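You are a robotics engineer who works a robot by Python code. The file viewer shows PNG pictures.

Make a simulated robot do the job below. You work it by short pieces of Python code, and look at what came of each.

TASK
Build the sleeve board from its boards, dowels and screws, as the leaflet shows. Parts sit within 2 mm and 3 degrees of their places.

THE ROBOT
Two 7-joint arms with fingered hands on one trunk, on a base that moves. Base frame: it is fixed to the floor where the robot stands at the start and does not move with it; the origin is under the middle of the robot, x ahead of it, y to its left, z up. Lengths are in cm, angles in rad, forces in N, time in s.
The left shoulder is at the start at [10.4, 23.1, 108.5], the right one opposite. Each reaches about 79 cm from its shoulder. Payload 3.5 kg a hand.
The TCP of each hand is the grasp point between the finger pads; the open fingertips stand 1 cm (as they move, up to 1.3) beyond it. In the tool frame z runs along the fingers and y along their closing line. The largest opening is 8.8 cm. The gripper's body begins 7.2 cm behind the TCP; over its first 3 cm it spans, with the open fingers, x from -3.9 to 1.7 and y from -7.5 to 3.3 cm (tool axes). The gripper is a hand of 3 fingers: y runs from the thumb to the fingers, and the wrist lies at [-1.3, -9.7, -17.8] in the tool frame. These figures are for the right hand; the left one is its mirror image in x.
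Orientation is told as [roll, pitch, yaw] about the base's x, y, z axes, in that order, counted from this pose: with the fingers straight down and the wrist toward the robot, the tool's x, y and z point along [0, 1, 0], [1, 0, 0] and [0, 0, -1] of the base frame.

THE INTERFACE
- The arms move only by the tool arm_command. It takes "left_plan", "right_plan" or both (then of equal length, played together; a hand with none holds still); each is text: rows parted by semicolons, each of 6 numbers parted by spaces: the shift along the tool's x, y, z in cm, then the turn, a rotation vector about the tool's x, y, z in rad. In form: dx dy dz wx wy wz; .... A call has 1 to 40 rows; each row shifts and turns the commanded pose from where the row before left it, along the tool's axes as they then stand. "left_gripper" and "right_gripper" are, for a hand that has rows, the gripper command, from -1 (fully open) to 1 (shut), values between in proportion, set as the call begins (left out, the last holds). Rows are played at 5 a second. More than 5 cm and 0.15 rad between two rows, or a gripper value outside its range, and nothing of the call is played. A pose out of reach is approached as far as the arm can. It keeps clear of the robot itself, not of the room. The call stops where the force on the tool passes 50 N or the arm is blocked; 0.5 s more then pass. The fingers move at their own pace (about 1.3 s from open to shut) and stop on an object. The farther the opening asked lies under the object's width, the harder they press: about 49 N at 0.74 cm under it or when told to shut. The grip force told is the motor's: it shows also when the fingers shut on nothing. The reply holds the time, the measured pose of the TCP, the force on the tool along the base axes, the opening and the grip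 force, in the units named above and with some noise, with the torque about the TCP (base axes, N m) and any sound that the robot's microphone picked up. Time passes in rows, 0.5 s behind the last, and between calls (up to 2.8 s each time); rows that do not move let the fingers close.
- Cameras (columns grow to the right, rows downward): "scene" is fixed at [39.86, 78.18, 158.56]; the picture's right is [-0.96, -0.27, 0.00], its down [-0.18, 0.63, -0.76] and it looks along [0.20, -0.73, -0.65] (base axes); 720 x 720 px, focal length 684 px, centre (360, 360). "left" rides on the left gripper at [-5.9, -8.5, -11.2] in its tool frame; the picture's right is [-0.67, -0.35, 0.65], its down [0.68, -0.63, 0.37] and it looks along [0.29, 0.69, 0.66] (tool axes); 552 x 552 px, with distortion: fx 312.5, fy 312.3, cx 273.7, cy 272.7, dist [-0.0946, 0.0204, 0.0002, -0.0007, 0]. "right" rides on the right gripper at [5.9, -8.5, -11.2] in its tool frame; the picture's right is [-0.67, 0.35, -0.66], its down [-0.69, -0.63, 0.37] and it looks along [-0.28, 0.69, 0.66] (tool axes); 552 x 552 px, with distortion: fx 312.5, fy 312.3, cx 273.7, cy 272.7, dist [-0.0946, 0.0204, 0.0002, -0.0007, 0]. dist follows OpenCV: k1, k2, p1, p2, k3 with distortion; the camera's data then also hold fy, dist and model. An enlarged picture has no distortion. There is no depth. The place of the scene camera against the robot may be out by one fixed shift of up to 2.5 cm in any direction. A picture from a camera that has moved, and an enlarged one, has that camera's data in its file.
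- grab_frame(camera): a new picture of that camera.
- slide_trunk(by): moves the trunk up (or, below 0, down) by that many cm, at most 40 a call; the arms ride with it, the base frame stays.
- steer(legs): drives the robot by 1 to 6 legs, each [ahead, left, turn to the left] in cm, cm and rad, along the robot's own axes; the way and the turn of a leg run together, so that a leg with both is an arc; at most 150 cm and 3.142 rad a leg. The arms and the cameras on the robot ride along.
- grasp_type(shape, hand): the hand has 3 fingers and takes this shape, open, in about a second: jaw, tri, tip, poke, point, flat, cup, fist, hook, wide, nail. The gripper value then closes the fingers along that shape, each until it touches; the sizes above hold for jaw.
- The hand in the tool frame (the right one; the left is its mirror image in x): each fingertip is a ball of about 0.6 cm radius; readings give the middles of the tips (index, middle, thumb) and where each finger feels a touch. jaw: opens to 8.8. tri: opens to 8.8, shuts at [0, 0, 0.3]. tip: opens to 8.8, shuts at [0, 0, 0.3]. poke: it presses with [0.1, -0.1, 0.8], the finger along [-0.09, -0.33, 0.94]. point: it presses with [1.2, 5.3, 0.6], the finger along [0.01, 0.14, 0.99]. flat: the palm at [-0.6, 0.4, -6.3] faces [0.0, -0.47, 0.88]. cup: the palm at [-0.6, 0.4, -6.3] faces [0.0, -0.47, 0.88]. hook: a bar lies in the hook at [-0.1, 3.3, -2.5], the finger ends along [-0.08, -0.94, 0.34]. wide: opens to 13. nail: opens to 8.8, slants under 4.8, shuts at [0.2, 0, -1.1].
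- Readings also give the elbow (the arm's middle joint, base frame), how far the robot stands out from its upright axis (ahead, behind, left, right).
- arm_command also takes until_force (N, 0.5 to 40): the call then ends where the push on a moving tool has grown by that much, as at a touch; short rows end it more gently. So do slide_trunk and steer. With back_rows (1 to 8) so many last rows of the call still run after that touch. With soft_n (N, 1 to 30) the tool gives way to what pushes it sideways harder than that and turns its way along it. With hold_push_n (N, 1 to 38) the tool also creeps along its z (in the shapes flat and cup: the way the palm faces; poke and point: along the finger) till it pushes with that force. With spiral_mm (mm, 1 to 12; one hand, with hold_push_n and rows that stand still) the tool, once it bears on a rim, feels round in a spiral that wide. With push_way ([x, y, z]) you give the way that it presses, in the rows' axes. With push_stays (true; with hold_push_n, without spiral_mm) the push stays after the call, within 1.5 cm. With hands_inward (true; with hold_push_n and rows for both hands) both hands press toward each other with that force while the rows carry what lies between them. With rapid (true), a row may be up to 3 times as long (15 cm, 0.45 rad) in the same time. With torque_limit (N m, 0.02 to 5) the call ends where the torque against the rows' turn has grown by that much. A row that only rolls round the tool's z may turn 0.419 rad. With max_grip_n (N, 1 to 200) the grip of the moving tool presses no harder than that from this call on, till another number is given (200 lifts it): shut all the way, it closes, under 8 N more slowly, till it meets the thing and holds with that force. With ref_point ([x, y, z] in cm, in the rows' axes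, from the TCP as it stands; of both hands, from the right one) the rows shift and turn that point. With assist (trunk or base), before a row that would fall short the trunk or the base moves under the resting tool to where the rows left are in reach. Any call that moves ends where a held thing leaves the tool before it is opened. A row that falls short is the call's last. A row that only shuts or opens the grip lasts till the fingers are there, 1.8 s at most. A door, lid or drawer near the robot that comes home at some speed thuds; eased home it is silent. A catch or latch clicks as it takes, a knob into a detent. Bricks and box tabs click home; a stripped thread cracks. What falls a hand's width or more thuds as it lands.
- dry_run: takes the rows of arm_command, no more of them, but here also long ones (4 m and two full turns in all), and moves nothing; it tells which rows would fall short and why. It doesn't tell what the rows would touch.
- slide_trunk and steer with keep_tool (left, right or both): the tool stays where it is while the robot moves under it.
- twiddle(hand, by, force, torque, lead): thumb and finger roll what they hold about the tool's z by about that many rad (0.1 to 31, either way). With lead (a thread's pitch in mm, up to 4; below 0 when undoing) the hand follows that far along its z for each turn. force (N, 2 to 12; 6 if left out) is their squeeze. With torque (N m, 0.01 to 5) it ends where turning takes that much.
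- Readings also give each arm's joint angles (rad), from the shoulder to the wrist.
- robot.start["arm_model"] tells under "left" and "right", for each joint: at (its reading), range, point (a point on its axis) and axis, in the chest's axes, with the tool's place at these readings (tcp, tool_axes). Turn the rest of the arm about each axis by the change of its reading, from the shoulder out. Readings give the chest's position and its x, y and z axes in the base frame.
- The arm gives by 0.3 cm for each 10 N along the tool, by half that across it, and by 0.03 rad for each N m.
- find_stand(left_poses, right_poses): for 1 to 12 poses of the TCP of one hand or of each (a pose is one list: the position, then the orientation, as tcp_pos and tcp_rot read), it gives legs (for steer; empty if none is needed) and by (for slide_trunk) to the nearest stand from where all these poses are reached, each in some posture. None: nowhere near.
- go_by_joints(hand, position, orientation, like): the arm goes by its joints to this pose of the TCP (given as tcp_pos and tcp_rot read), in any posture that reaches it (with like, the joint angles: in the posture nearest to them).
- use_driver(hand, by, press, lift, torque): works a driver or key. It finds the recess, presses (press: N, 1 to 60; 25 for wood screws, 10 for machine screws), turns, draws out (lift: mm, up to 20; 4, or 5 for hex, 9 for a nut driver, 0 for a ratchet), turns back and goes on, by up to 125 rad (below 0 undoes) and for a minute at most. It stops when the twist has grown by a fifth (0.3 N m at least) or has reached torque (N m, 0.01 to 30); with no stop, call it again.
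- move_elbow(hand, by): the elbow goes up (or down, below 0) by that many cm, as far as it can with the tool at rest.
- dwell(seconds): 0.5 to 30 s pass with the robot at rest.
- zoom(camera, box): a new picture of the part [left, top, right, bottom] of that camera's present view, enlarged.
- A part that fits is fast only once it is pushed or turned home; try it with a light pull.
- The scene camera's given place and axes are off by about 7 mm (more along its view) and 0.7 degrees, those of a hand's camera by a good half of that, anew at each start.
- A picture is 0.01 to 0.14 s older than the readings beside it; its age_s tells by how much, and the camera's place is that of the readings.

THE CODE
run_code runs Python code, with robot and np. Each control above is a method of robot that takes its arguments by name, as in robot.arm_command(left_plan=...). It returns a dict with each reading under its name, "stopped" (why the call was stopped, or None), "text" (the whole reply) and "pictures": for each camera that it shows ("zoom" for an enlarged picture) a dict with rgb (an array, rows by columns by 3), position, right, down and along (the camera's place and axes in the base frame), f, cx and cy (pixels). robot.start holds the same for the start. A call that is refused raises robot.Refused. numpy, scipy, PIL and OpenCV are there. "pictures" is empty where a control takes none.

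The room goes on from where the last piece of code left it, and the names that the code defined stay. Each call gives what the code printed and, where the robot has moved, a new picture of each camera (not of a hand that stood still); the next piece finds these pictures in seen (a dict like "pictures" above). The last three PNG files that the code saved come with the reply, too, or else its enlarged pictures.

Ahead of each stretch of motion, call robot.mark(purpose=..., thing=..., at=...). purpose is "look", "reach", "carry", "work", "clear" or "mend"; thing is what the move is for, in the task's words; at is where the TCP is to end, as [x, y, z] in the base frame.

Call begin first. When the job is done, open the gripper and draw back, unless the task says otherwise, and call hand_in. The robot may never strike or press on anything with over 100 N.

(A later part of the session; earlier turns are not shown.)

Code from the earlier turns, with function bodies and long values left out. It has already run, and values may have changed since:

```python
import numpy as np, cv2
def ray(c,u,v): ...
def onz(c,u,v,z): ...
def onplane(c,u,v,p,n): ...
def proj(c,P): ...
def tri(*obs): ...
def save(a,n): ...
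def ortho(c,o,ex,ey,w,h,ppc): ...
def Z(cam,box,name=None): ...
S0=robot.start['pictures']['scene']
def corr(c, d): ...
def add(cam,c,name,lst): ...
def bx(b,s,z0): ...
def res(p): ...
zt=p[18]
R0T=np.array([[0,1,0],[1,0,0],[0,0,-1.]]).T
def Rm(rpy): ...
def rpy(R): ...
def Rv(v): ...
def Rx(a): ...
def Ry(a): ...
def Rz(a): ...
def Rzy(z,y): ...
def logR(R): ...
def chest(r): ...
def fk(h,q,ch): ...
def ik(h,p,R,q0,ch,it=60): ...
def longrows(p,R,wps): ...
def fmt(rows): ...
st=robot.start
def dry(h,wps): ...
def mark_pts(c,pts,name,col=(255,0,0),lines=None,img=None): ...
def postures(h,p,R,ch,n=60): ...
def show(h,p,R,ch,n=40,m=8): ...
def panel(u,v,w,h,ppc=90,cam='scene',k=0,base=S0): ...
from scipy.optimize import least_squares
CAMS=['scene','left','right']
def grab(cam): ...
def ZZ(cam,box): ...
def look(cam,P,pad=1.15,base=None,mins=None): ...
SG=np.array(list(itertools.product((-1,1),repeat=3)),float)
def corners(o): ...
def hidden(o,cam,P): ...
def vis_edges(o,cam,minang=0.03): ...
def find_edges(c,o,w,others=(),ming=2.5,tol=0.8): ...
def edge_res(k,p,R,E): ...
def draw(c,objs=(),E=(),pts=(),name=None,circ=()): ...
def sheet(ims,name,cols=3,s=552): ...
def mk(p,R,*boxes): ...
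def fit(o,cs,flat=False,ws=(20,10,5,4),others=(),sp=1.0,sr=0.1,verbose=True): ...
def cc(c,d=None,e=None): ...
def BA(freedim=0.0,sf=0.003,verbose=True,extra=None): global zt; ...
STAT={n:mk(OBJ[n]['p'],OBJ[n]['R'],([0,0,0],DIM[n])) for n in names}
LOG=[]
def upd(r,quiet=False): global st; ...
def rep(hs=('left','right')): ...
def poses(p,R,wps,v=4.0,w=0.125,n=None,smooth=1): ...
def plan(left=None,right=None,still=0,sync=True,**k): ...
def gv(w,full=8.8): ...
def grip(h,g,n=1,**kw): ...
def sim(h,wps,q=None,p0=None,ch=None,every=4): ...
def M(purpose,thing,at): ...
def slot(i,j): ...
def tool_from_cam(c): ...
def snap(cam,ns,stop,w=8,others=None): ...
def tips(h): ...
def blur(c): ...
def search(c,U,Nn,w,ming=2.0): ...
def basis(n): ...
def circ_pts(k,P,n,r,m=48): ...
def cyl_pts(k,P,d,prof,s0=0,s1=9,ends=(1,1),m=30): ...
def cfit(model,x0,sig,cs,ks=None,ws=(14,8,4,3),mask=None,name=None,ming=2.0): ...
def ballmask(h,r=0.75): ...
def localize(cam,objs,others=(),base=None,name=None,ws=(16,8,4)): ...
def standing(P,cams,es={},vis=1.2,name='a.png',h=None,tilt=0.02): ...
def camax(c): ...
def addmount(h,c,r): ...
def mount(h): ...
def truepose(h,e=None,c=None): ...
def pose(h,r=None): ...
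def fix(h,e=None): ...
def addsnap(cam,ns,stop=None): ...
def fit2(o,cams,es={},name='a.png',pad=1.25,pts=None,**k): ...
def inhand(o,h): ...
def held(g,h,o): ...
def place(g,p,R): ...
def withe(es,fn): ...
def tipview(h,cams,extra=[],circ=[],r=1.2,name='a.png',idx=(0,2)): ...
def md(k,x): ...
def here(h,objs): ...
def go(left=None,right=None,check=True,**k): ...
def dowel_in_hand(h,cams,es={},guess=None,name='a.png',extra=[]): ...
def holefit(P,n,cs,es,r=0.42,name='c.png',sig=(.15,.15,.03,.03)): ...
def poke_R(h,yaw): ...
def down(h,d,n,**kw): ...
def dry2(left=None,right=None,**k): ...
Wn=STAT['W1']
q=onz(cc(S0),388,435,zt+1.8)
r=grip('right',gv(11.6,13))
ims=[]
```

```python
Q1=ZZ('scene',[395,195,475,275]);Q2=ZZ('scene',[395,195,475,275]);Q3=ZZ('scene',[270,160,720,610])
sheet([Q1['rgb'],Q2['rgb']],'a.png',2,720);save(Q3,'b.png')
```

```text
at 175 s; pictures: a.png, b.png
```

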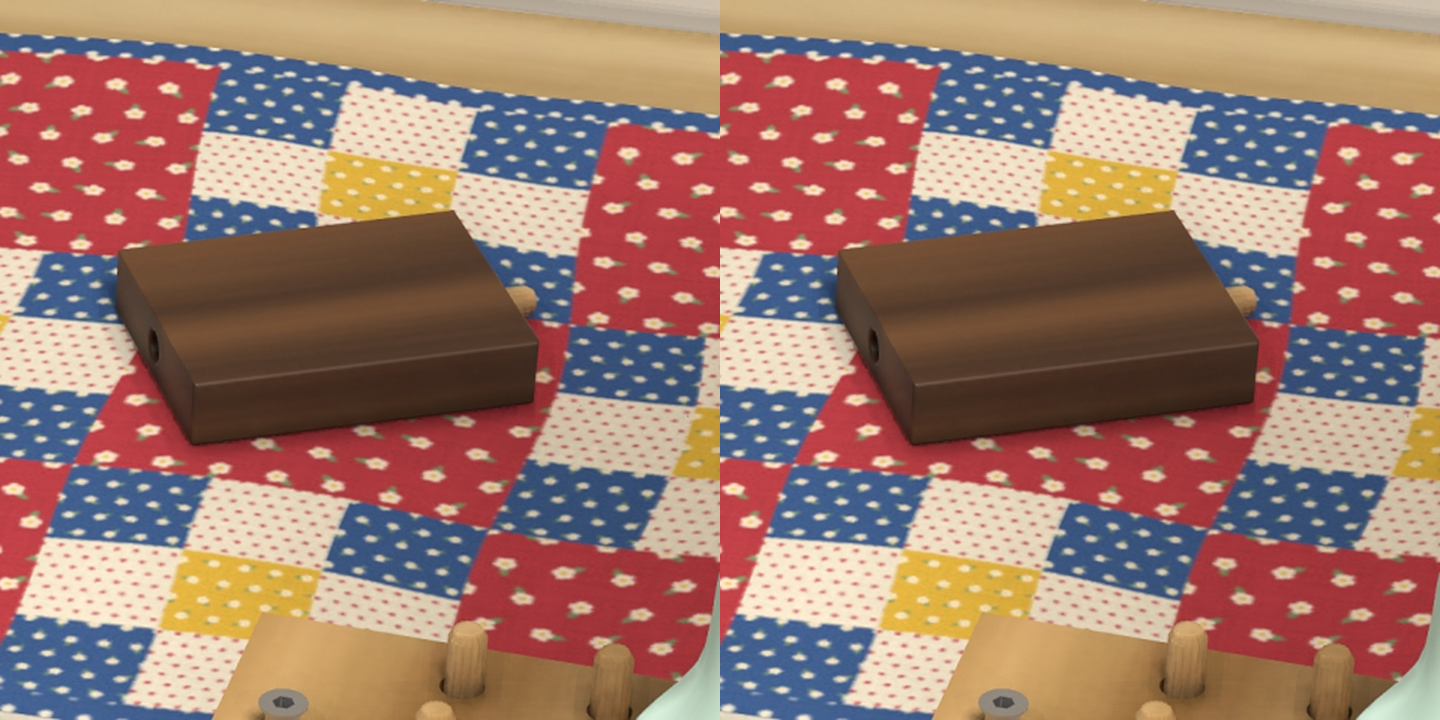

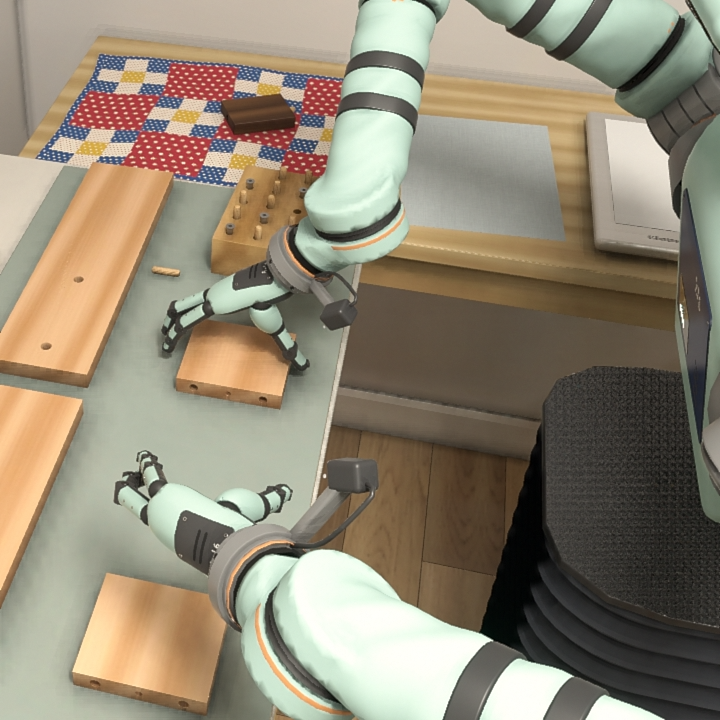

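```python
k=cc(Q1);hb=Wn['boxes'][0][1]
obs=[((1,-1,1),118,251),((1,1,1),455,210),((-1,1,1),539,342),((-1,-1,1),196,384),((-1,-1,-1),193,443),((-1,1,-1),534,402)]
def f(x):
    R=Rv([0,0,x[3]]);return np.concatenate([proj(k,x[:3]+R@(np.array(s)*hb))-[u,v] for s,u,v in obs])
best=min((least_squares(f,[52,-60,76,a]) for a in (0,1.9,-1.2,3)),key=lambda s:s.cost);print(best.x,best.cost)
Wq=dict(Wn);Wq['p']=best.x[:3];Wq['R']=Rv([0,0,best.x[3]])
Wq,Es=fit(Wq,[Q1],flat=[1,1,1,0,0,1],ws=(6,4,3));draw(Q1,[Wq],Es[0],name='a.png');print(np.degrees(logR(Wq['R'])),'dowel dir',Wq['R'][:,1])
zq=Wq['p'][2]-0.89
c=cc(S0)
for n,uv in [('table far edge/wall',(335,182)),('far',(660,222)),('near',(500,330)),('near2',(690,352))]: print(n,onz(c,*uv,zq))
yawq=np.degrees(logR(Wq['R'])[2])-180
Rq=Rz(yawq)@R0T;pq=Wq['p']+[0,0,0.2]
wr=[(pose('right')[0]+[0,0,8],R0T),([52,-20,103],Rz(-25)@R0T),([52,-42,100],Rz(-60)@R0T),(pq+[0,0,10],Rq),(pq,Rq)]
print(dry2(right=wr));sim('right',wr)
```

```text
[ 64.869 -95.84   58.117   1.57 ] 48709.3053930787
fit p [ 64.869 -95.84   58.117] d [0. 0. 0.] drot deg [0. 0. 0.] edges [0] med px [None] sd [1. 1. 1.] [0.   0.   5.73]
[ 0.    0.   89.93] dowel dir [-1.     0.001  0.   ]
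table far edge/wall [ 102.727 -123.671   57.227]
far [  -0.035 -122.296   57.227]
near [ 40.748 -56.821  57.227]
near2 [ -3.004 -59.619  57.227]
right hand would fall short: row 24, 25, 26, 27, 28, 29, 30, 31, 32, 33 (row 24: the arm is stretched; short by 3.9 cm and 0.035 rad; no clear posture reaches the last pose from here; it does with the base 21.2 cm ahead and -21.2 to the left and the trunk moved by -15.0; with assist the robot looks for a place from which the rows are in reach)
right fingertips at the last pose, as now bent (base frame): [[65.4, -102.3, 59.2], [64.0, -102.3, 59.0], [64.9, -89.5, 59.2]]
0 [50.9  1.5 92.6] q [ 2.33  0.66 -1.86  1.91 -2.2   1.3  -1.66] elb [ 37. -25. 124.] wr [ 41.   0. 110.] err 0.000
4 [ 51.5 -10.   99.9] q [ 2.48  1.01 -1.93  2.04 -2.1   1.43 -1.78] elb [ 31. -34. 128.] wr [ 42.  -9. 118.] err 0.000
8 [ 52.  -25.2 102.3] q [ 2.59  1.34 -2.13  2.07 -2.15  1.58 -1.89] elb [ 25. -42. 127.] wr [ 43. -21. 120.] err 0.000
12 [ 52.  -40.9 100.2] q [ 2.6   1.57 -2.32  1.92 -2.29  1.7  -1.91] elb [ 21. -47. 123.] wr [ 46. -33. 118.] err 0.000
16 [ 55.  -54.4  92.7] q [ 2.29  1.58 -2.34  1.56 -2.2   1.35 -1.9 ] elb [ 23. -48. 120.] wr [ 50. -46. 111.] err 0.000
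20 [ 58.1 -67.7  84.9] q [ 1.73  1.31 -2.19  0.77 -1.7   1.01 -2.17] elb [ 30. -46. 111.] wr [ 54. -59. 103.] err 0.000
24 [ 61.3 -81.   77.1] q [ 1.28  1.21 -2.03  0.36 -1.15  0.81 -2.41] elb [ 30. -45.  98.] wr [ 48. -67.  93.] err 0.407
28 [ 64.5 -94.3  69.2] q [ 0.97  1.24 -1.69  0.36 -1.16  0.73 -2.32] elb [ 26. -46.  95.] wr [ 40. -70.  87.] err 0.917
31 [ 64.9 -95.8  58.3] q [ 0.79  1.15 -1.56  0.36 -1.26  0.69 -2.19] elb [ 24. -45.  91.] wr [ 37. -68.  79.] err 1.143
at 177 s; pictures: scene, a.png
```

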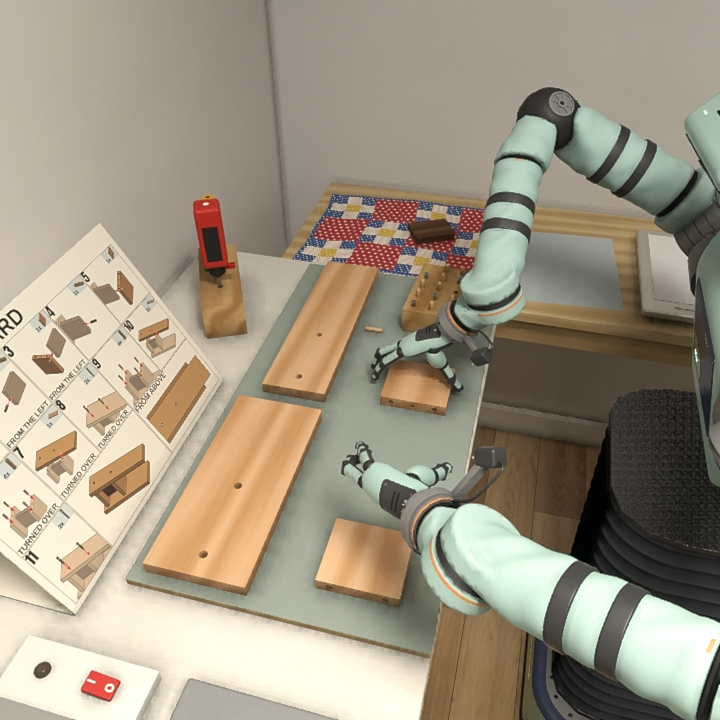

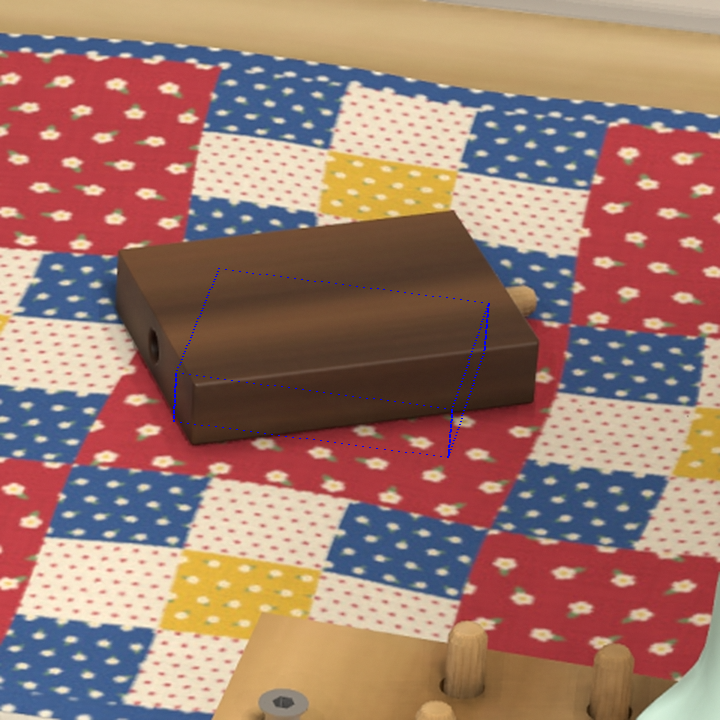

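```python
obs=[((-1,-1,1),118,251),((-1,1,1),455,210),((1,1,1),539,342),((1,-1,1),196,384),((1,-1,-1),193,443),((1,1,-1),534,402)]
best=min((least_squares(f,[52,-60,76,a]) for a in (0,1.9,-1.2,3)),key=lambda s:s.cost);print(best.x,best.cost)
Wq=dict(Wn);Wq['p']=best.x[:3];Wq['R']=Rv([0,0,best.x[3]])
Wq,Es=fit(Wq,[Q1],flat=[1,1,1,0,0,1],ws=(6,4,3),sp=5);draw(Q1,[Wq],Es[0],name='a.png');print(np.degrees(logR(Wq['R'])),'dowel dir',Wq['R'][:,1])
zq=Wq['p'][2]-0.89
for n,uv in [('table far edge/wall',(335,182)),('far',(660,222)),('near',(500,330)),('near2',(690,352))]: print(n,onz(c,*uv,zq))
yawq=np.degrees(logR(Wq['R'])[2])-180
Rq=Rz(yawq)@R0T;pq=Wq['p']+[0,0,0.2]
wr=[(pose('right')[0]+[0,0,8],R0T),([52,-20,103],Rz(-25)@R0T),([52,-42,100],Rz(-60)@R0T),(pq+[0,0,10],Rq),(pq,Rq)]
sim('right',wr);show('right',pq,Rq,chest(st))
```

```text
[ 59.574 -58.842  80.647   2.055] 11.657441576158044
fit p [ 59.471 -57.927  81.14 ] d [-0.103  0.915  0.493] drot deg [ 0.   0.  -0.2] edges [9] med px [0.43] sd [0.061 0.358 0.204] [0.   0.   0.27]
[  0.      0.    117.555] dowel dir [-0.887 -0.463  0.   ]
table far edge/wall [ 88.356 -78.157  80.25 ]
far [  8.692 -77.09   80.25 ]
near [ 40.308 -26.332  80.25 ]
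near2 [  6.391 -28.501  80.25 ]
0 [50.9  1.5 92.6] q [ 2.33  0.66 -1.86  1.91 -2.2   1.3  -1.66] elb [ 37. -25. 124.] wr [ 41.   0. 110.] err 0.000
4 [51.5 -9.8 99.8] q [ 2.48  1.   -1.93  2.04 -2.1   1.42 -1.78] elb [ 31. -34. 128.] wr [ 42.  -9. 118.] err 0.000
8 [ 52.  -24.9 102.3] q [ 2.59  1.34 -2.12  2.07 -2.14  1.58 -1.89] elb [ 25. -42. 127.] wr [ 43. -21. 120.] err 0.000
12 [ 52.  -40.4 100.2] q [ 2.6   1.56 -2.32  1.93 -2.29  1.7  -1.91] elb [ 21. -47. 123.] wr [ 46. -33. 118.] err 0.000
16 [ 57.3 -53.4  93.8] q [ 2.27  1.52 -2.3   1.49 -2.14  1.3  -1.98] elb [ 24. -47. 120.] wr [ 52. -45. 112.] err 0.000
20 [ 59.5 -57.9  81.3] q [ 1.84  1.35 -2.24  1.2  -2.    0.93 -1.83] elb [ 29. -46. 114.] wr [ 54. -50.  99.] err 0.000
right [ 59.471 -57.927  81.34 ] n 28 wrist [ 53.87  -49.93   99.137]
    [ 1.04  0.41  0.86  1.2  -0.02 -1.69  0.85] elbow [ 33. -33.  89.] marg 0.81
    [ 1.28  0.27  1.29  1.21 -0.48 -1.43  0.5 ] elbow [ 37. -28.  93.] marg 0.67
    [ 1.8   0.36  2.16  1.21 -1.38 -0.76  0.05] elbow [ 41. -25. 107.] marg 0.41
    [ 1.97  1.27 -2.51  1.2   1.74 -0.79  1.78] elbow [ 31. -44. 115.] marg 0.06
    [1.02 0.42 0.83 1.2  2.11 1.71 2.97] elbow [ 33. -33.  89.] marg 0.03
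    [ 0.82  0.75  0.29  1.19  2.6   1.84 -2.97] elbow [ 28. -42.  90.] marg 0.03
    [ 0.81  0.82  0.19  1.19  2.7   1.83 -2.9 ] elbow [ 27. -43.  91.] marg 0.1
    [ 0.94  1.27 -0.64  1.2  -2.81  1.54 -2.33] elbow [ 25. -49. 101.] marg 0.05
    [1.92 0.46 2.39 1.2  1.15 0.56 2.9 ] elbow [ 40. -27. 110.] marg 0.1
    [ 1.98  1.27 -2.53  1.2  -1.8   0.78 -1.77] elbow [ 31. -44. 115.] marg 0.04
at 177 s; pictures: a.png
```

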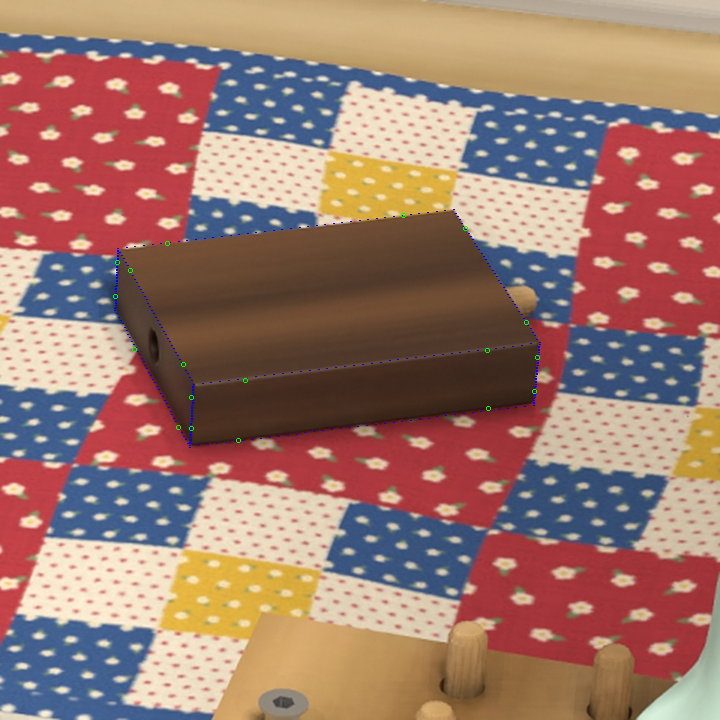

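```python
RLU=Rzy([1,0,0],[0,-1,0])
def lev(az,roll,pitch=0): return Rz(az)@Ry(pitch)@Rx(roll)@RLU
q=sim('right',wr,every=100)
print('--- carry')
wy=[(pq+[0,0,8],Rq),([56,-45,102],lev(10,10,45)),([54,-22,105],lev(5,80,15)),([50,0,102],lev(0,160)),([48.5,13,97],lev(0,180)),([48.5,13,91.65],lev(0,180))]
q2=sim('right',wy,q=q)
for nm,sg in (('via thumb up',-1),('via thumb down',1)):
    print('--- flip',nm)
    wf=[([48.5,13,98],lev(0,180)),([50,12,100],lev(10,180+sg*90)),([49,11,99],lev(30,180+sg*180)),([49,11,93.4],lev(30,180+sg*180))]
    q3=sim('right',wf,q=q2)
```

```text
0 [50.9  1.5 92.6] q [ 2.33  0.66 -1.86  1.91 -2.2   1.3  -1.66] elb [ 37. -25. 124.] wr [ 41.   0. 110.] err 0.000
20 [ 59.5 -57.9  81.3] q [ 1.84  1.35 -2.24  1.2  -2.    0.93 -1.83] elb [ 29. -46. 114.] wr [ 54. -50.  99.] err 0.000
--- carry
0 [ 59.5 -57.9  85.3] q [ 1.94  1.4  -2.25  1.24 -1.99  1.01 -1.92] elb [ 28. -46. 115.] wr [ 54. -50. 103.] err 0.000
4 [ 58.1 -52.8  94.4] q [ 2.26  1.64 -2.25  1.62 -2.25  1.2  -1.55] elb [ 21. -49. 119.] wr [ 49. -46. 111.] err 0.000
8 [ 56.2 -45.8 101.2] q [ 2.42  1.8  -2.18  2.   -2.57  1.45 -0.99] elb [ 17. -51. 119.] wr [ 43. -38. 115.] err 0.000
12 [ 55.4 -37.6 103. ] q [ 2.43  1.71 -2.08  2.12 -2.42  1.55 -0.48] elb [ 19. -49. 120.] wr [ 42. -32. 117.] err 0.000
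16 [ 54.6 -29.3 104.1] q [ 2.39  1.59 -1.93  2.2  -2.25  1.51  0.14] elb [ 22. -48. 122.] wr [ 40. -26. 118.] err 0.000
20 [ 53.8 -21.  104.9] q [ 2.32  1.45 -1.76  2.27 -2.2   1.4   0.82] elb [ 25. -45. 122.] wr [ 39. -20. 118.] err 0.000
24 [ 52.4 -13.4 103.8] q [ 2.15  1.38 -1.59  2.36 -2.33  1.15  1.49] elb [ 28. -44. 121.] wr [ 37. -17. 116.] err 0.000
28 [ 51.1  -5.9 102.8] q [ 1.79  1.18 -1.29  2.43 -2.83  1.24  2.08] elb [ 33. -42. 114.] wr [ 34. -13. 111.] err 0.010
32 [ 49.6   3.3 100.7] q [ 1.55  1.23 -1.07  2.39 -2.83  1.03  2.53] elb [ 32. -44. 104.] wr [ 36. -16. 110.] err 0.464
36 [48.5 13.  91.6] q [ 0.15 -0.37 -0.54  1.93 -2.83  0.52  0.67] elb [  8. -11.  78.] wr [32.  0. 88.] err 0.181
--- flip via thumb up
0 [48.7 12.1 93. ] q [ 0.18 -0.37 -0.53  1.97 -2.83  0.57  0.66] elb [  8. -11.  78.] wr [32. -0. 90.] err 0.120
4 [48.8 12.8 98.4] q [ 0.29 -0.37 -0.42  1.99 -2.83  0.79  0.35] elb [ 11. -11.  78.] wr [35. -2. 92.] err 0.388
8 [49.3 12.5 99. ] q [ 0.3  -0.37 -0.34  1.96 -2.83  0.88 -0.12] elb [ 12. -11.  78.] wr [36. -4. 90.] err 0.587
12 [49.7 12.2 99.6] q [ 0.22 -0.37 -0.32  1.94 -2.83  0.78 -0.59] elb [ 10. -12.  78.] wr [36. -5. 88.] err 0.787
16 [49.9 11.9 99.9] q [ 0.   -0.37 -0.4   1.99 -2.83  0.5  -1.1 ] elb [  4. -12.  78.] wr [32. -5. 84.] err 0.891
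20 [49.6 11.6 99.6] q [-1.12 -0.37 -1.29  2.21 -2.83 -0.29 -1.92] elb [-16.  -7.  97.] wr [12. -0. 94.] err 0.799
24 [49.3 11.3 99.3] q [-1.12 -0.37 -1.34  2.23 -2.83 -0.4  -2.39] elb [-16.  -7.  97.] wr [12.  0. 95.] err 0.708
28 [49.  11.  97.3] q [-1.12 -0.37 -1.37  2.23 -2.83 -0.43 -2.8 ] elb [-16.  -6.  97.] wr [12.  0. 96.] err 0.640
29 [49.  11.  93.4] q [-0.13 -0.37 -0.54  1.9  -2.83 -0.22 -2.32] elb [  0. -12.  79.] wr [28. -3. 82.] err 0.510
--- flip via thumb down
0 [48.7 12.1 93. ] q [ 0.18 -0.37 -0.53  1.97 -2.83  0.57  0.66] elb [  8. -11.  78.] wr [32. -0. 90.] err 0.120
4 [48.8 12.8 98.4] q [ 0.27 -0.37 -0.53  2.   -2.83  0.51  1.01] elb [ 11. -11.  78.] wr [33. -0. 92.] err 0.167
8 [49.3 12.5 99. ] q [ 0.28 -0.37 -0.57  1.94 -2.83  0.18  1.56] elb [ 11. -11.  79.] wr [33.  2. 92.] err 0.068
12 [49.7 12.2 99.6] q [ 0.41 -0.3  -0.68  1.82 -1.86 -0.39  1.33] elb [ 14. -12.  78.] wr [33.  6. 91.] err 0.000
16 [49.9 11.9 99.9] q [ 0.45 -0.34 -0.72  1.73 -1.85 -0.76  1.92] elb [ 15. -11.  79.] wr [32.  9. 91.] err 0.000
20 [49.6 11.6 99.6] q [ 0.48 -0.37 -0.77  1.72 -1.53 -1.04  2.2 ] elb [ 15. -10.  80.] wr [31. 11. 92.] err 0.000
24 [49.3 11.3 99.3] q [ 0.55 -0.37 -0.82  1.77 -1.16 -1.33  2.51] elb [ 16. -10.  80.] wr [29. 11. 95.] err 0.000
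28 [49.  11.  97.3] q [ 0.54 -0.36 -0.83  1.82 -0.9  -1.48  2.83] elb [ 16. -10.  80.] wr [29. 10. 96.] err 0.000
29 [49.  11.  93.4] q [ 0.49 -0.31 -0.86  1.76 -0.94 -1.45  2.94] elb [ 16. -11.  79.] wr [29. 10. 92.] err 0.000
at 177 s; pictures: none, as the robot has not moved
```

```python
def dryw(h,wps):
    rows=longrows(*pose(h),[(w[0],w[1]) for w in wps])
    return robot.dry_run(**{h+'_plan':fmt(rows)})['text'].split('\n')[0]
def arcs(a,b,n=2): return [(np.array(a[0])+(np.array(b[0])-a[0])*t,a[1]@Rv(t*logR(a[1].T@b[1]))) for t in np.linspace(0,1,n+1)[1:]]
Rqt=Rz(yawq)@Rx(25)@R0T
base=[(pose('right')[0]+[0,0,8],R0T),([52,-20,103],Rz(-25)@R0T),([52,-42,100],Rz(-60)@R0T),(pq+[0,0,8],Rqt),(pq,Rqt),(pq+[0,0,12],Rqt),([54,-35,103],Rz(-20)@Rx(10)@R0T)]
Rqt2=Rz(yawq)@Rx(-25)@R0T
print('fingers toward',(Rqt@[0,0,1]),'dowel',Wq['R'][:,1])
for ps in (30,60,90):
    Rs=Rz(ps)@Rx(-65)@R0T
    print(ps,'dowel up?',(Rs@Rqt.T@Wq['R'][:,1]).round(2))
    print(dryw('right',base+[([54,-8,102],Rz(ps/2)@Rx(-25)@R0T),([55,10,97],Rs),([55,10,90.7],Rs)]))
```

```text
fingers toward [ 0.375  0.196 -0.906] dowel [-0.887 -0.463  0.   ]
30 dowel up? [-0. -0.  1.]
right hand would fall short: row 9, 10 (row 9: the arm would meet the robot's body; short by 5.7 cm and 0.227 rad; another posture of the arm reaches the last pose; with assist the robot looks for a place from which the rows are in reach)
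60 dowel up? [-0. -0.  1.]
right hand would fall short: row 10 (row 10: the arm would meet the robot's body; short by 2.9 cm and 0.0 rad; another posture of the arm reaches the last pose; with assist the robot looks for a place from which the rows are in reach)
90 dowel up? [-0. -0.  1.]
right hand would fall short: row 9, 10 (row 9: joint 5 at its end (1 is at the shoulder); short by 5.9 cm and 0.332 rad; another posture of the arm reaches the last pose; with assist the robot looks for a place from which the rows are in reach)
at 180 s; pictures: scene
```

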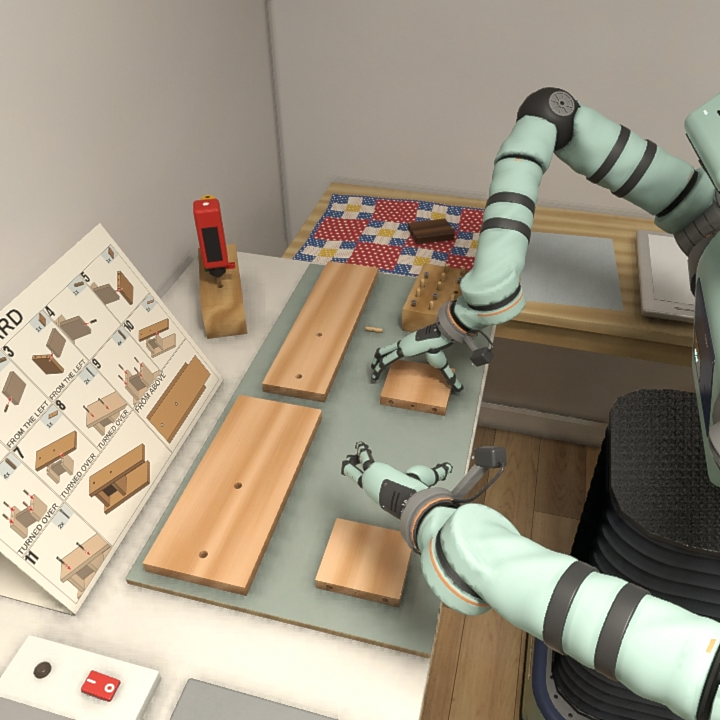

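```python
base=[(pose('right')[0]+[0,0,8],R0T),([52,-20,103],Rz(-25)@R0T),([52,-42,100],Rz(-60)@R0T),(pq+[0,0,8],Rq),(pq,Rq),(pq+[0,0,12],Rq),([54,-35,101],Rz(-45)@R0T),([54,-8,100],Rz(-10)@R0T),([54,15,95],R0T),([54,15,88.3],R0T),([54,15,95],R0T),([51,1.4,97],Rz(-90)@R0T),([51,1.4,88.3],Rz(-90)@R0T)]
print(dryw('right',base))
wl=[([54,17,98],Rx(25)@R0T),([54,16,88.4],Rx(25)@R0T),([54,17,96],Rx(0)@R0T),([55,20,95],Rx(-65)@R0T),([55,20,90.7],Rx(-65)@R0T)]
print(dryw('left',wl));q=sim('left',wl)
```

```text
every row is in reach
left hand would fall short: row 2 (row 2: the arm would meet the other arm; short by 0.6 cm and 0.0 rad; another posture of the arm reaches the last pose; with assist the robot looks for a place from which the rows are in reach)
0 [ 48.1  27.1 101. ] q [ 2.33  2.   -2.17  2.12  2.57 -0.52  0.46] elb [ 12.  53. 115.] wr [ 38.  42. 111.] err 0.000
4 [50.2 23.4 99.9] q [ 2.37  1.73 -2.03  2.18  1.79 -0.81  1.32] elb [ 19.  50. 119.] wr [ 41.  32. 116.] err 0.000
8 [52.4 19.7 98.8] q [ 2.47  1.3  -2.06  2.12  1.7  -1.22  1.68] elb [ 27.  42. 125.] wr [ 43.  20. 117.] err 0.000
12 [54.  16.5 93.6] q [ 2.43  0.88 -2.15  2.    1.69 -1.44  1.88] elb [ 34.  32. 126.] wr [ 44.  10. 110.] err 0.000
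16 [54.  16.8 94.2] q [ 2.37  1.13 -2.07  2.07  1.57 -1.19  1.82] elb [ 31.  39. 124.] wr [ 44.  16. 112.] err 0.000
20 [54.3 18.  95.7] q [ 2.21  1.45 -1.98  2.09  1.51 -0.71  1.6 ] elb [ 26.  46. 120.] wr [ 45.  26. 112.] err 0.000
24 [54.8 19.4 95.2] q [ 1.82  1.6  -1.76  2.02  2.1  -0.2   0.8 ] elb [ 23.  50. 115.] wr [ 45.  34. 105.] err 0.000
27 [55.  20.  90.7] q [ 0.98  1.49 -0.99  1.91  2.74 -0.23  0.07] elb [ 22.  52. 105.] wr [45. 37. 97.] err 0.000
at 182 s; pictures: scene
```

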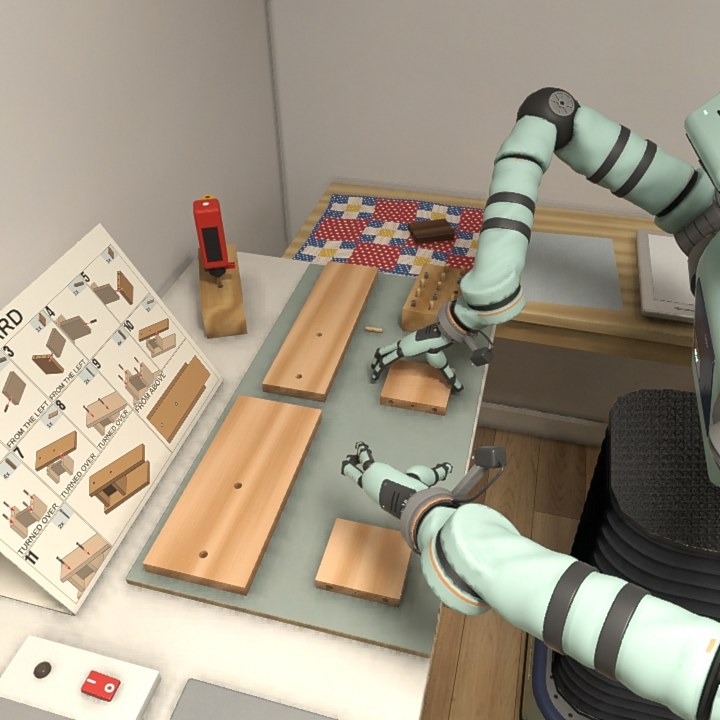

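```python
p,R=pose('right');M('mend','dark web board',pq+[0,0,6])
wr=[(p+[0,0,5],R,2.5),([51.5,-8,100],Rz(-10)@R0T),([53,-36,99],Rz(-55)@R0T),(pq+[0,1,9],Rq),(pq+[0,0,5.5],Rq,2)]
r=go(right=wr,rg=gv(9.2,13));print(st['right_fingertips'])
fix('right')
Wq=fit2(Wq,['scene','right'],ws=(40,25,12,6,4));print(np.degrees(logR(Wq['R'])))
```

```text
rows 22
t 188.7 stopped: None
  right [59.17, -57.8, 86.88] [  0.2  -0.2 -62.6] F [-0.4, 0.1, -0.2] M [-0.02, 0.02, 0.01] w 8.98 gf 0.1 elb [26.44, -47.58, 115.36] q [ 1.93  1.47 -2.12  1.3  -2.11  1.12 -1.95]
  | right joints allow a turn about the tool's z of: [1.047, -0.698]
[[0.51, 5.16, 0.12], [-0.87, 5.18, 0.37], [0.0, -5.3, 0.02]]
est right [ 59.199 -57.9    86.836] [  0.21  -0.24 -62.62] read [59.17, -57.8, 86.88]
fit p [ 59.501 -58.227  80.984] d [ 0.03  -0.3   -0.157] drot deg [-0.24  0.04  0.3 ] edges [9, 7] med px [0.35, 0.12] sd [0.01 0.02 0.03] [0.34 0.31 0.17]
[ -0.107   0.275 117.855]
at 191 s; pictures: scene, right, a.png
```

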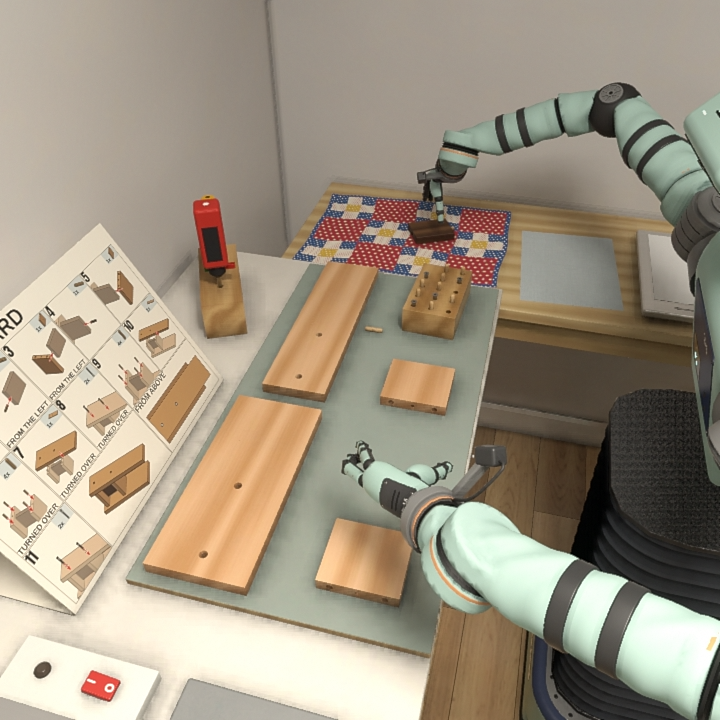

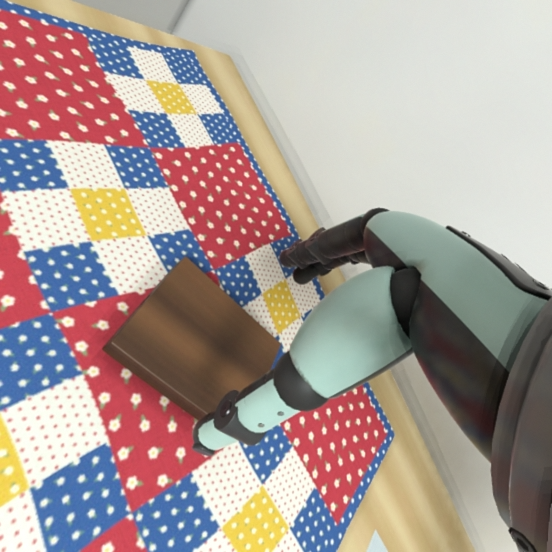

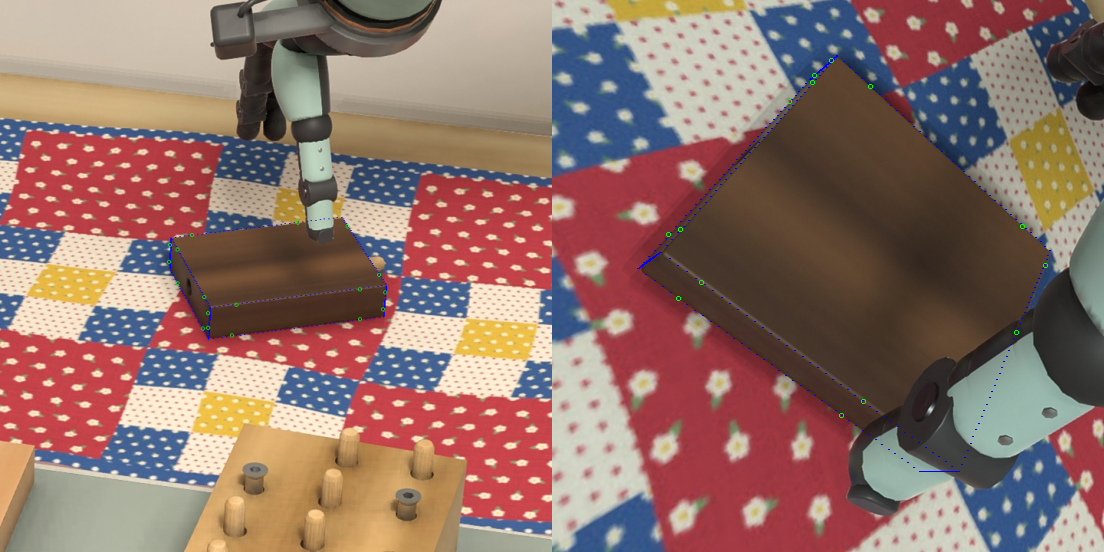

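```python
yawq=np.degrees(logR(Wq['R'])[2])-180;Rq=Rz(yawq)@R0T;pq=np.array([Wq['p'][0],Wq['p'][1],81.52])
M('mend','dark web board',pq)
r=go(right=[(pq+[0,0,2],Rq),(pq,Rq,1)],v=2,until_force=5,quiet=True);print(r['stopped'])
r=grip('right',1,n=2,max_grip_n=10)
assert 6<st['right_grip_width']<7.2
p,R=pose('right');pe=np.array([54,15,zt+1.42])
M('carry','dark web board',pe)
wr=[(p+[0,0,3],R,1.5),(p+[-1,4,13],R),([54,-35,100],Rz(-45)@R0T),([54,-8,99],Rz(-10)@R0T),([54,13,94],R0T),(pe+[0,0,1.2],R0T,2)]
r=go(right=wr,v=3.5)
sheet([look(c,[pose('right')[0]+s*[5,6,2] for s in SG],mins=50)['rgb'] for c in CAMS],'a.png')
```

```text
None
t 196.6 stopped: None
  right [59.58, -58.36, 81.45] [  0.2  -0.2 -62.3] F [-0.1, 0.4, 0.2] M [-0.03, -0.02, -0.02] w 6.79 gf 10.3 elb [28.27, -47.15, 113.14] q [ 1.78  1.4  -2.09  1.23 -2.09  0.99 -1.86]
  | right_touch: [[0.53, 3.49, 0.36], [-0.92, 3.36, 0.31], [0.02, -3.62, 0.0]]
  | right joints allow a turn about the tool's z of: [0.873, -0.698]
  tips [[0.51, 3.67, 0.38], [-0.89, 3.8, 0.24], [-0.02, -4.02, 0.35]]
rows 30
t 204.3 stopped: None
  right [53.75, 15.1, 89.77] [0.1 0.1 0.3] F [-0.4, 0.2, -0.8] M [0.01, -0.01, 0.04] w 6.52 gf 10.0 elb [37.3, -12.77, 117.61] q [ 2.23  0.22 -1.76  1.35 -2.16  1.38 -1.82]
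  | right_touch: [[0.53, 3.38, 0.29], [-0.94, 3.47, 0.36], [0.12, -3.56, 0.21]]
  | right joints allow a turn about the tool's z of: [0.175, -1.047]
at 207 s; pictures: scene, right, a.png
```

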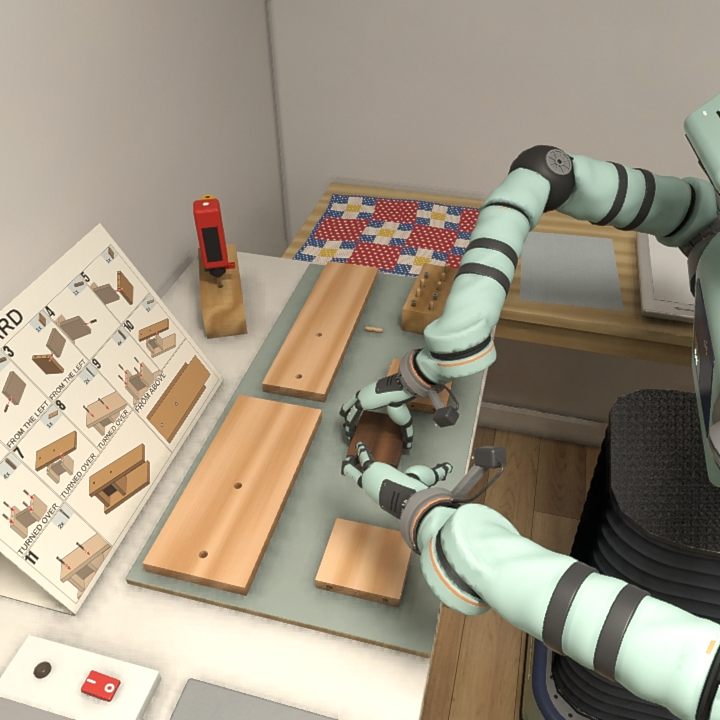

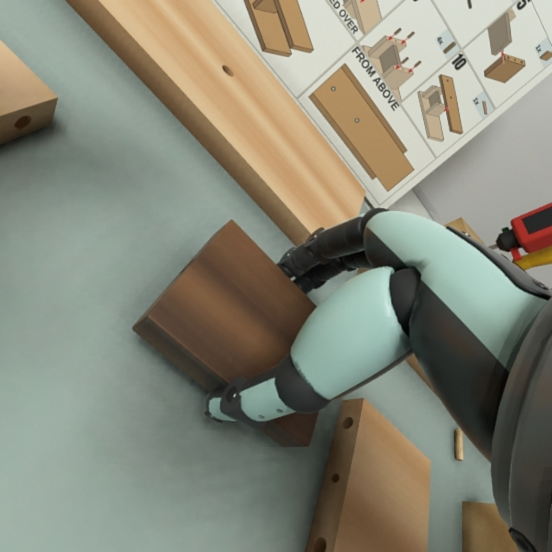

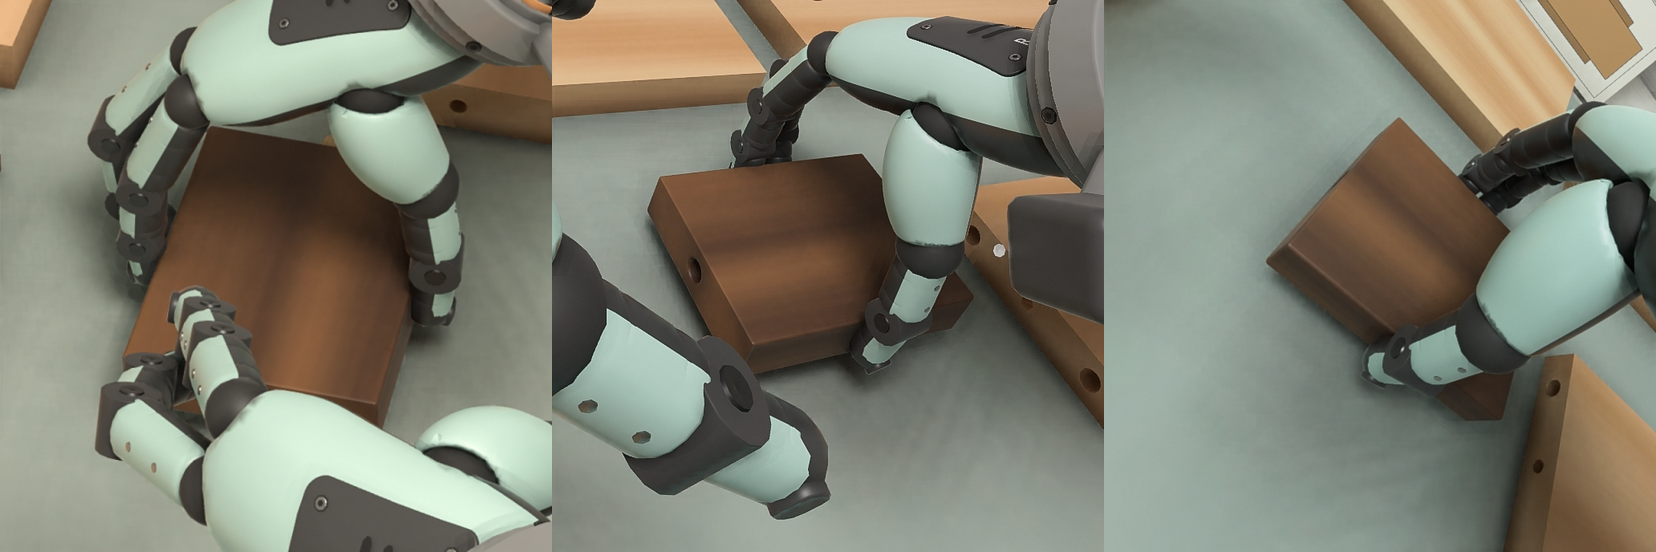

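```python
p,R=pose('right');M('carry','dark web board',p-[0,0,1.3])
r=go(right=[(p-[0,0,1.45],R,0.5)],until_force=2.5,quiet=True);print(st['right_tcp_pos'],st['right_contact_force'],r['stopped'])
M('clear','dark web board',[52,-12,99])
r=grip('right',gv(9.0,13))
p,R=pose('right');RgL=Rx(25)@R0T;pgl=np.array([p[0],p[1]+0.9,zt+1.35])
wr=[(p+[0,0,5],R,2.5),([52.5,2,98],Rz(-10)@R0T),([52,-13,99],Rz(-45)@R0T)]
wl=[(pose('left')[0]+[0.5,0,0.3],pose('left')[1],0.15),([52.5,22,99],Rx(-10)@R0T),(pgl+[0,-1,7],RgL),(pgl+[0,-0.5,4],RgL,2)]
r=go(left=wl,right=wr,rg=gv(10.6,13),sync=False)
Wl=dict(Wn);Wl['p']=np.array([p[0],p[1],zt+0.885]);Wl['R']=Rz(180);fix('left')
Wl=fit2(Wl,['scene','left'],flat=True,ws=(40,25,12,6,4));print(np.degrees(logR(Wl['R'])))
```

```text
[53.85, 15.09, 88.6] [-1.6, -0.6, 0.8] None
t 210.9 stopped: None
  right [53.75, 15.14, 88.37] [0.  0.2 0.3] F [-0.8, 0.7, -0.6] M [-0.01, 0.0, -0.01] w 8.94 gf 0.0 elb [37.42, -12.76, 117.06] q [ 2.21  0.2  -1.77  1.35 -2.18  1.36 -1.8 ]
  | right joints allow a turn about the tool's z of: [0.175, -1.047]
  tips [[0.53, 5.16, 0.18], [-0.97, 5.17, 0.29], [-0.01, -5.08, 0.09]]
rows 20
t 216.7 stopped: None
  left [53.88, 15.53, 92.51] [24.7  0.   0.3] F [0.0, 0.8, 0.7] M [0.02, 0.01, 0.01] w 8.1 gf 0.1 elb [33.6, 29.53, 126.86] q [ 2.46  0.83 -2.2   2.01  1.68 -1.38  1.93]
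  right [52.0, -13.08, 99.0] [  0.1   0.  -45. ] F [-0.9, 0.1, -0.2] M [-0.02, 0.01, -0.02] w 10.64 gf 0.1 elb [32.42, -31.6, 127.11] q [ 2.44  0.91 -1.93  1.94 -2.12  1.79 -1.52]
  | left joints allow a turn about the tool's z of: [2.269, -1.222]
  | right joints allow a turn about the tool's z of: [4.538, -1.396]
est left [53.875 15.538 92.426] [24.72  0.04  0.31] read [53.88, 15.53, 92.51]
fit p [53.632 15.182 88.033] d [-0.118  0.042  0.   ] drot deg [ 0.    0.   -0.82] edges [8, 8] med px [1.15, 1.85] sd [0.012 0.02  0.   ] [0.   0.   0.19]
[  0.      0.    179.178]
at 219 s; pictures: scene, right, left, a.png
```

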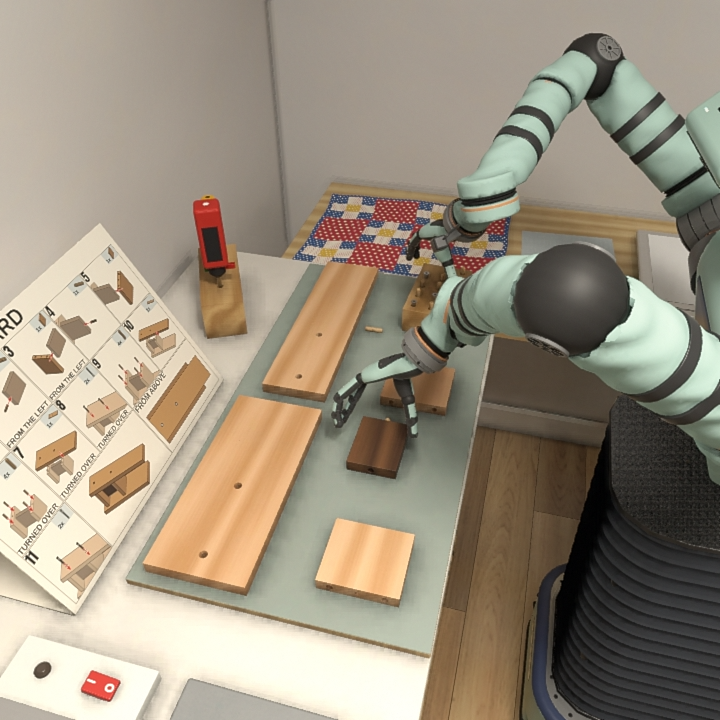

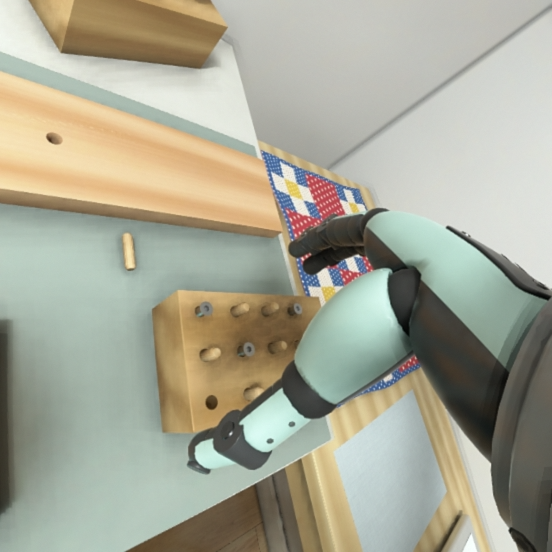

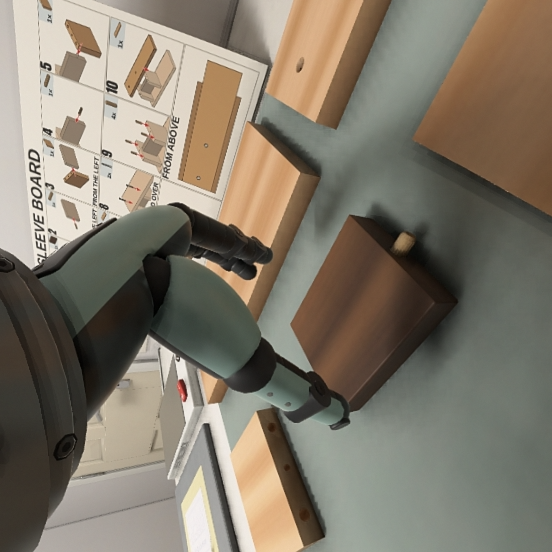

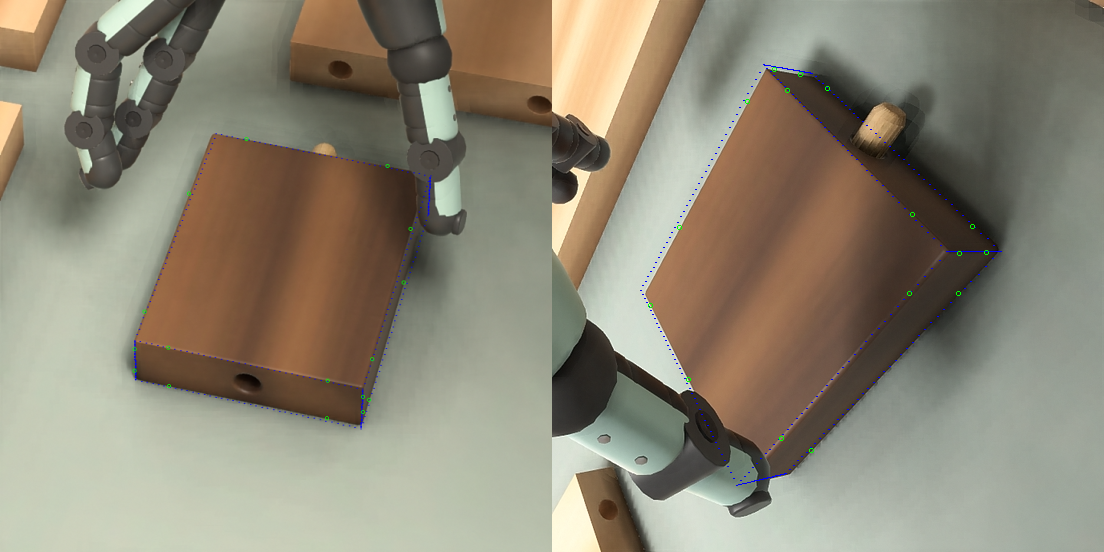

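```python
RgL=Rz(-0.8)@Rx(25)@R0T;pgl=np.array([Wl['p'][0],Wl['p'][1]+0.85,zt+1.35])
M('reach','dark web board',pgl)
r=go(left=[(pgl+[0,-0.2,1.8],RgL),(pgl,RgL,1)],v=1.5,until_force=5,quiet=True);print(r['stopped'])
r=grip('left',1,n=2,max_grip_n=15)
assert 5.9<st['left_grip_width']<7.2
fix('left');gW=inhand(Wl,'left')
RWs=Rx(-90)@Rz(180);print(RWs[:,1])
pf,Rf=place(gW,[55,19.5,zt+4.48+1.0],RWs);print(pf,np.degrees(rpy(Rf)))
pl,Rl=pose('left');M('carry','dark web board',pf)
wl=[(pl+[0,0,4],Rl,2),(pl+[0.3,1,7.5],Rl@Rv(0.3*logR(Rl.T@Rf))),(pf+[0,0,2.5],Rf),(pf,Rf,1.5)]
r=go(left=wl)
eL=here('left',[STAT['P2'],STAT['T'],STAT['D'],STAT['K1']])
Wn=fit2(held(gW,'left',Wl),['scene','left'],{'left':eL},ws=(30,20,10,5,4));print(np.degrees(logR(Wn['R']@RWs.T)))
```

```text
None
t 224.0 stopped: None
  left [53.67, 16.0, 88.5] [25.4 -0.2 -0.7] F [-0.7, 0.3, 0.2] M [0.02, -0.01, -0.02] w 6.53 gf 14.7 elb [35.29, 29.03, 125.1] q [ 2.37  0.79 -2.22  2.03  1.55 -1.37  2.03]
  | left_touch: [[-0.51, 3.57, 0.33], [1.08, 3.53, 0.33], [0.06, -3.52, 0.13]]
  | left joints allow a turn about the tool's z of: [2.443, -1.222]
  tips [[-0.42, 3.95, 0.28], [1.01, 3.83, 0.34], [-0.02, -3.79, 0.33]]
est left [53.669 16.014 88.475] [25.41 -0.15 -0.71] read [53.67, 16.0, 88.5]
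[-0. -0.  1.]
[55.025 19.942 91.796] [-64.587   0.108   0.155]
rows 19
t 228.9 stopped: None
  left [55.01, 20.06, 91.92] [-64.5   0.1  -0.3] F [0.3, 0.1, -1.4] M [0.02, 0.04, -0.04] w 6.62 gf 15.2 elb [21.6, 51.84, 106.27] q [ 0.98  1.52 -0.96  1.94  2.64 -0.24  0.2 ]
  | left_touch: [[-0.58, 3.49, 0.29], [1.02, 3.57, 0.35], [0.1, -3.38, 0.19]]
  | left joints allow a turn about the tool's z of: [1.571, -1.92]
loc left [-0.189 -0.16   0.114] [-1.7  1.   0.6] edges [7, 5, 9, 4] med 0.49
est left [55.097 20.023 91.858] [-64.42   0.21  -0.45] read [55.01, 20.06, 91.92]
fit p [55.01  19.602 92.672] d [-0.059  0.023 -0.017] drot deg [ 0.13 -0.49 -0.97] edges [7, 6] med px [0.37, 0.34] sd [0.019 0.038 0.022] [0.42 0.22 0.41]
[ 0.301 -0.397 -1.578]
at 229 s; pictures: scene, left, a.png
```

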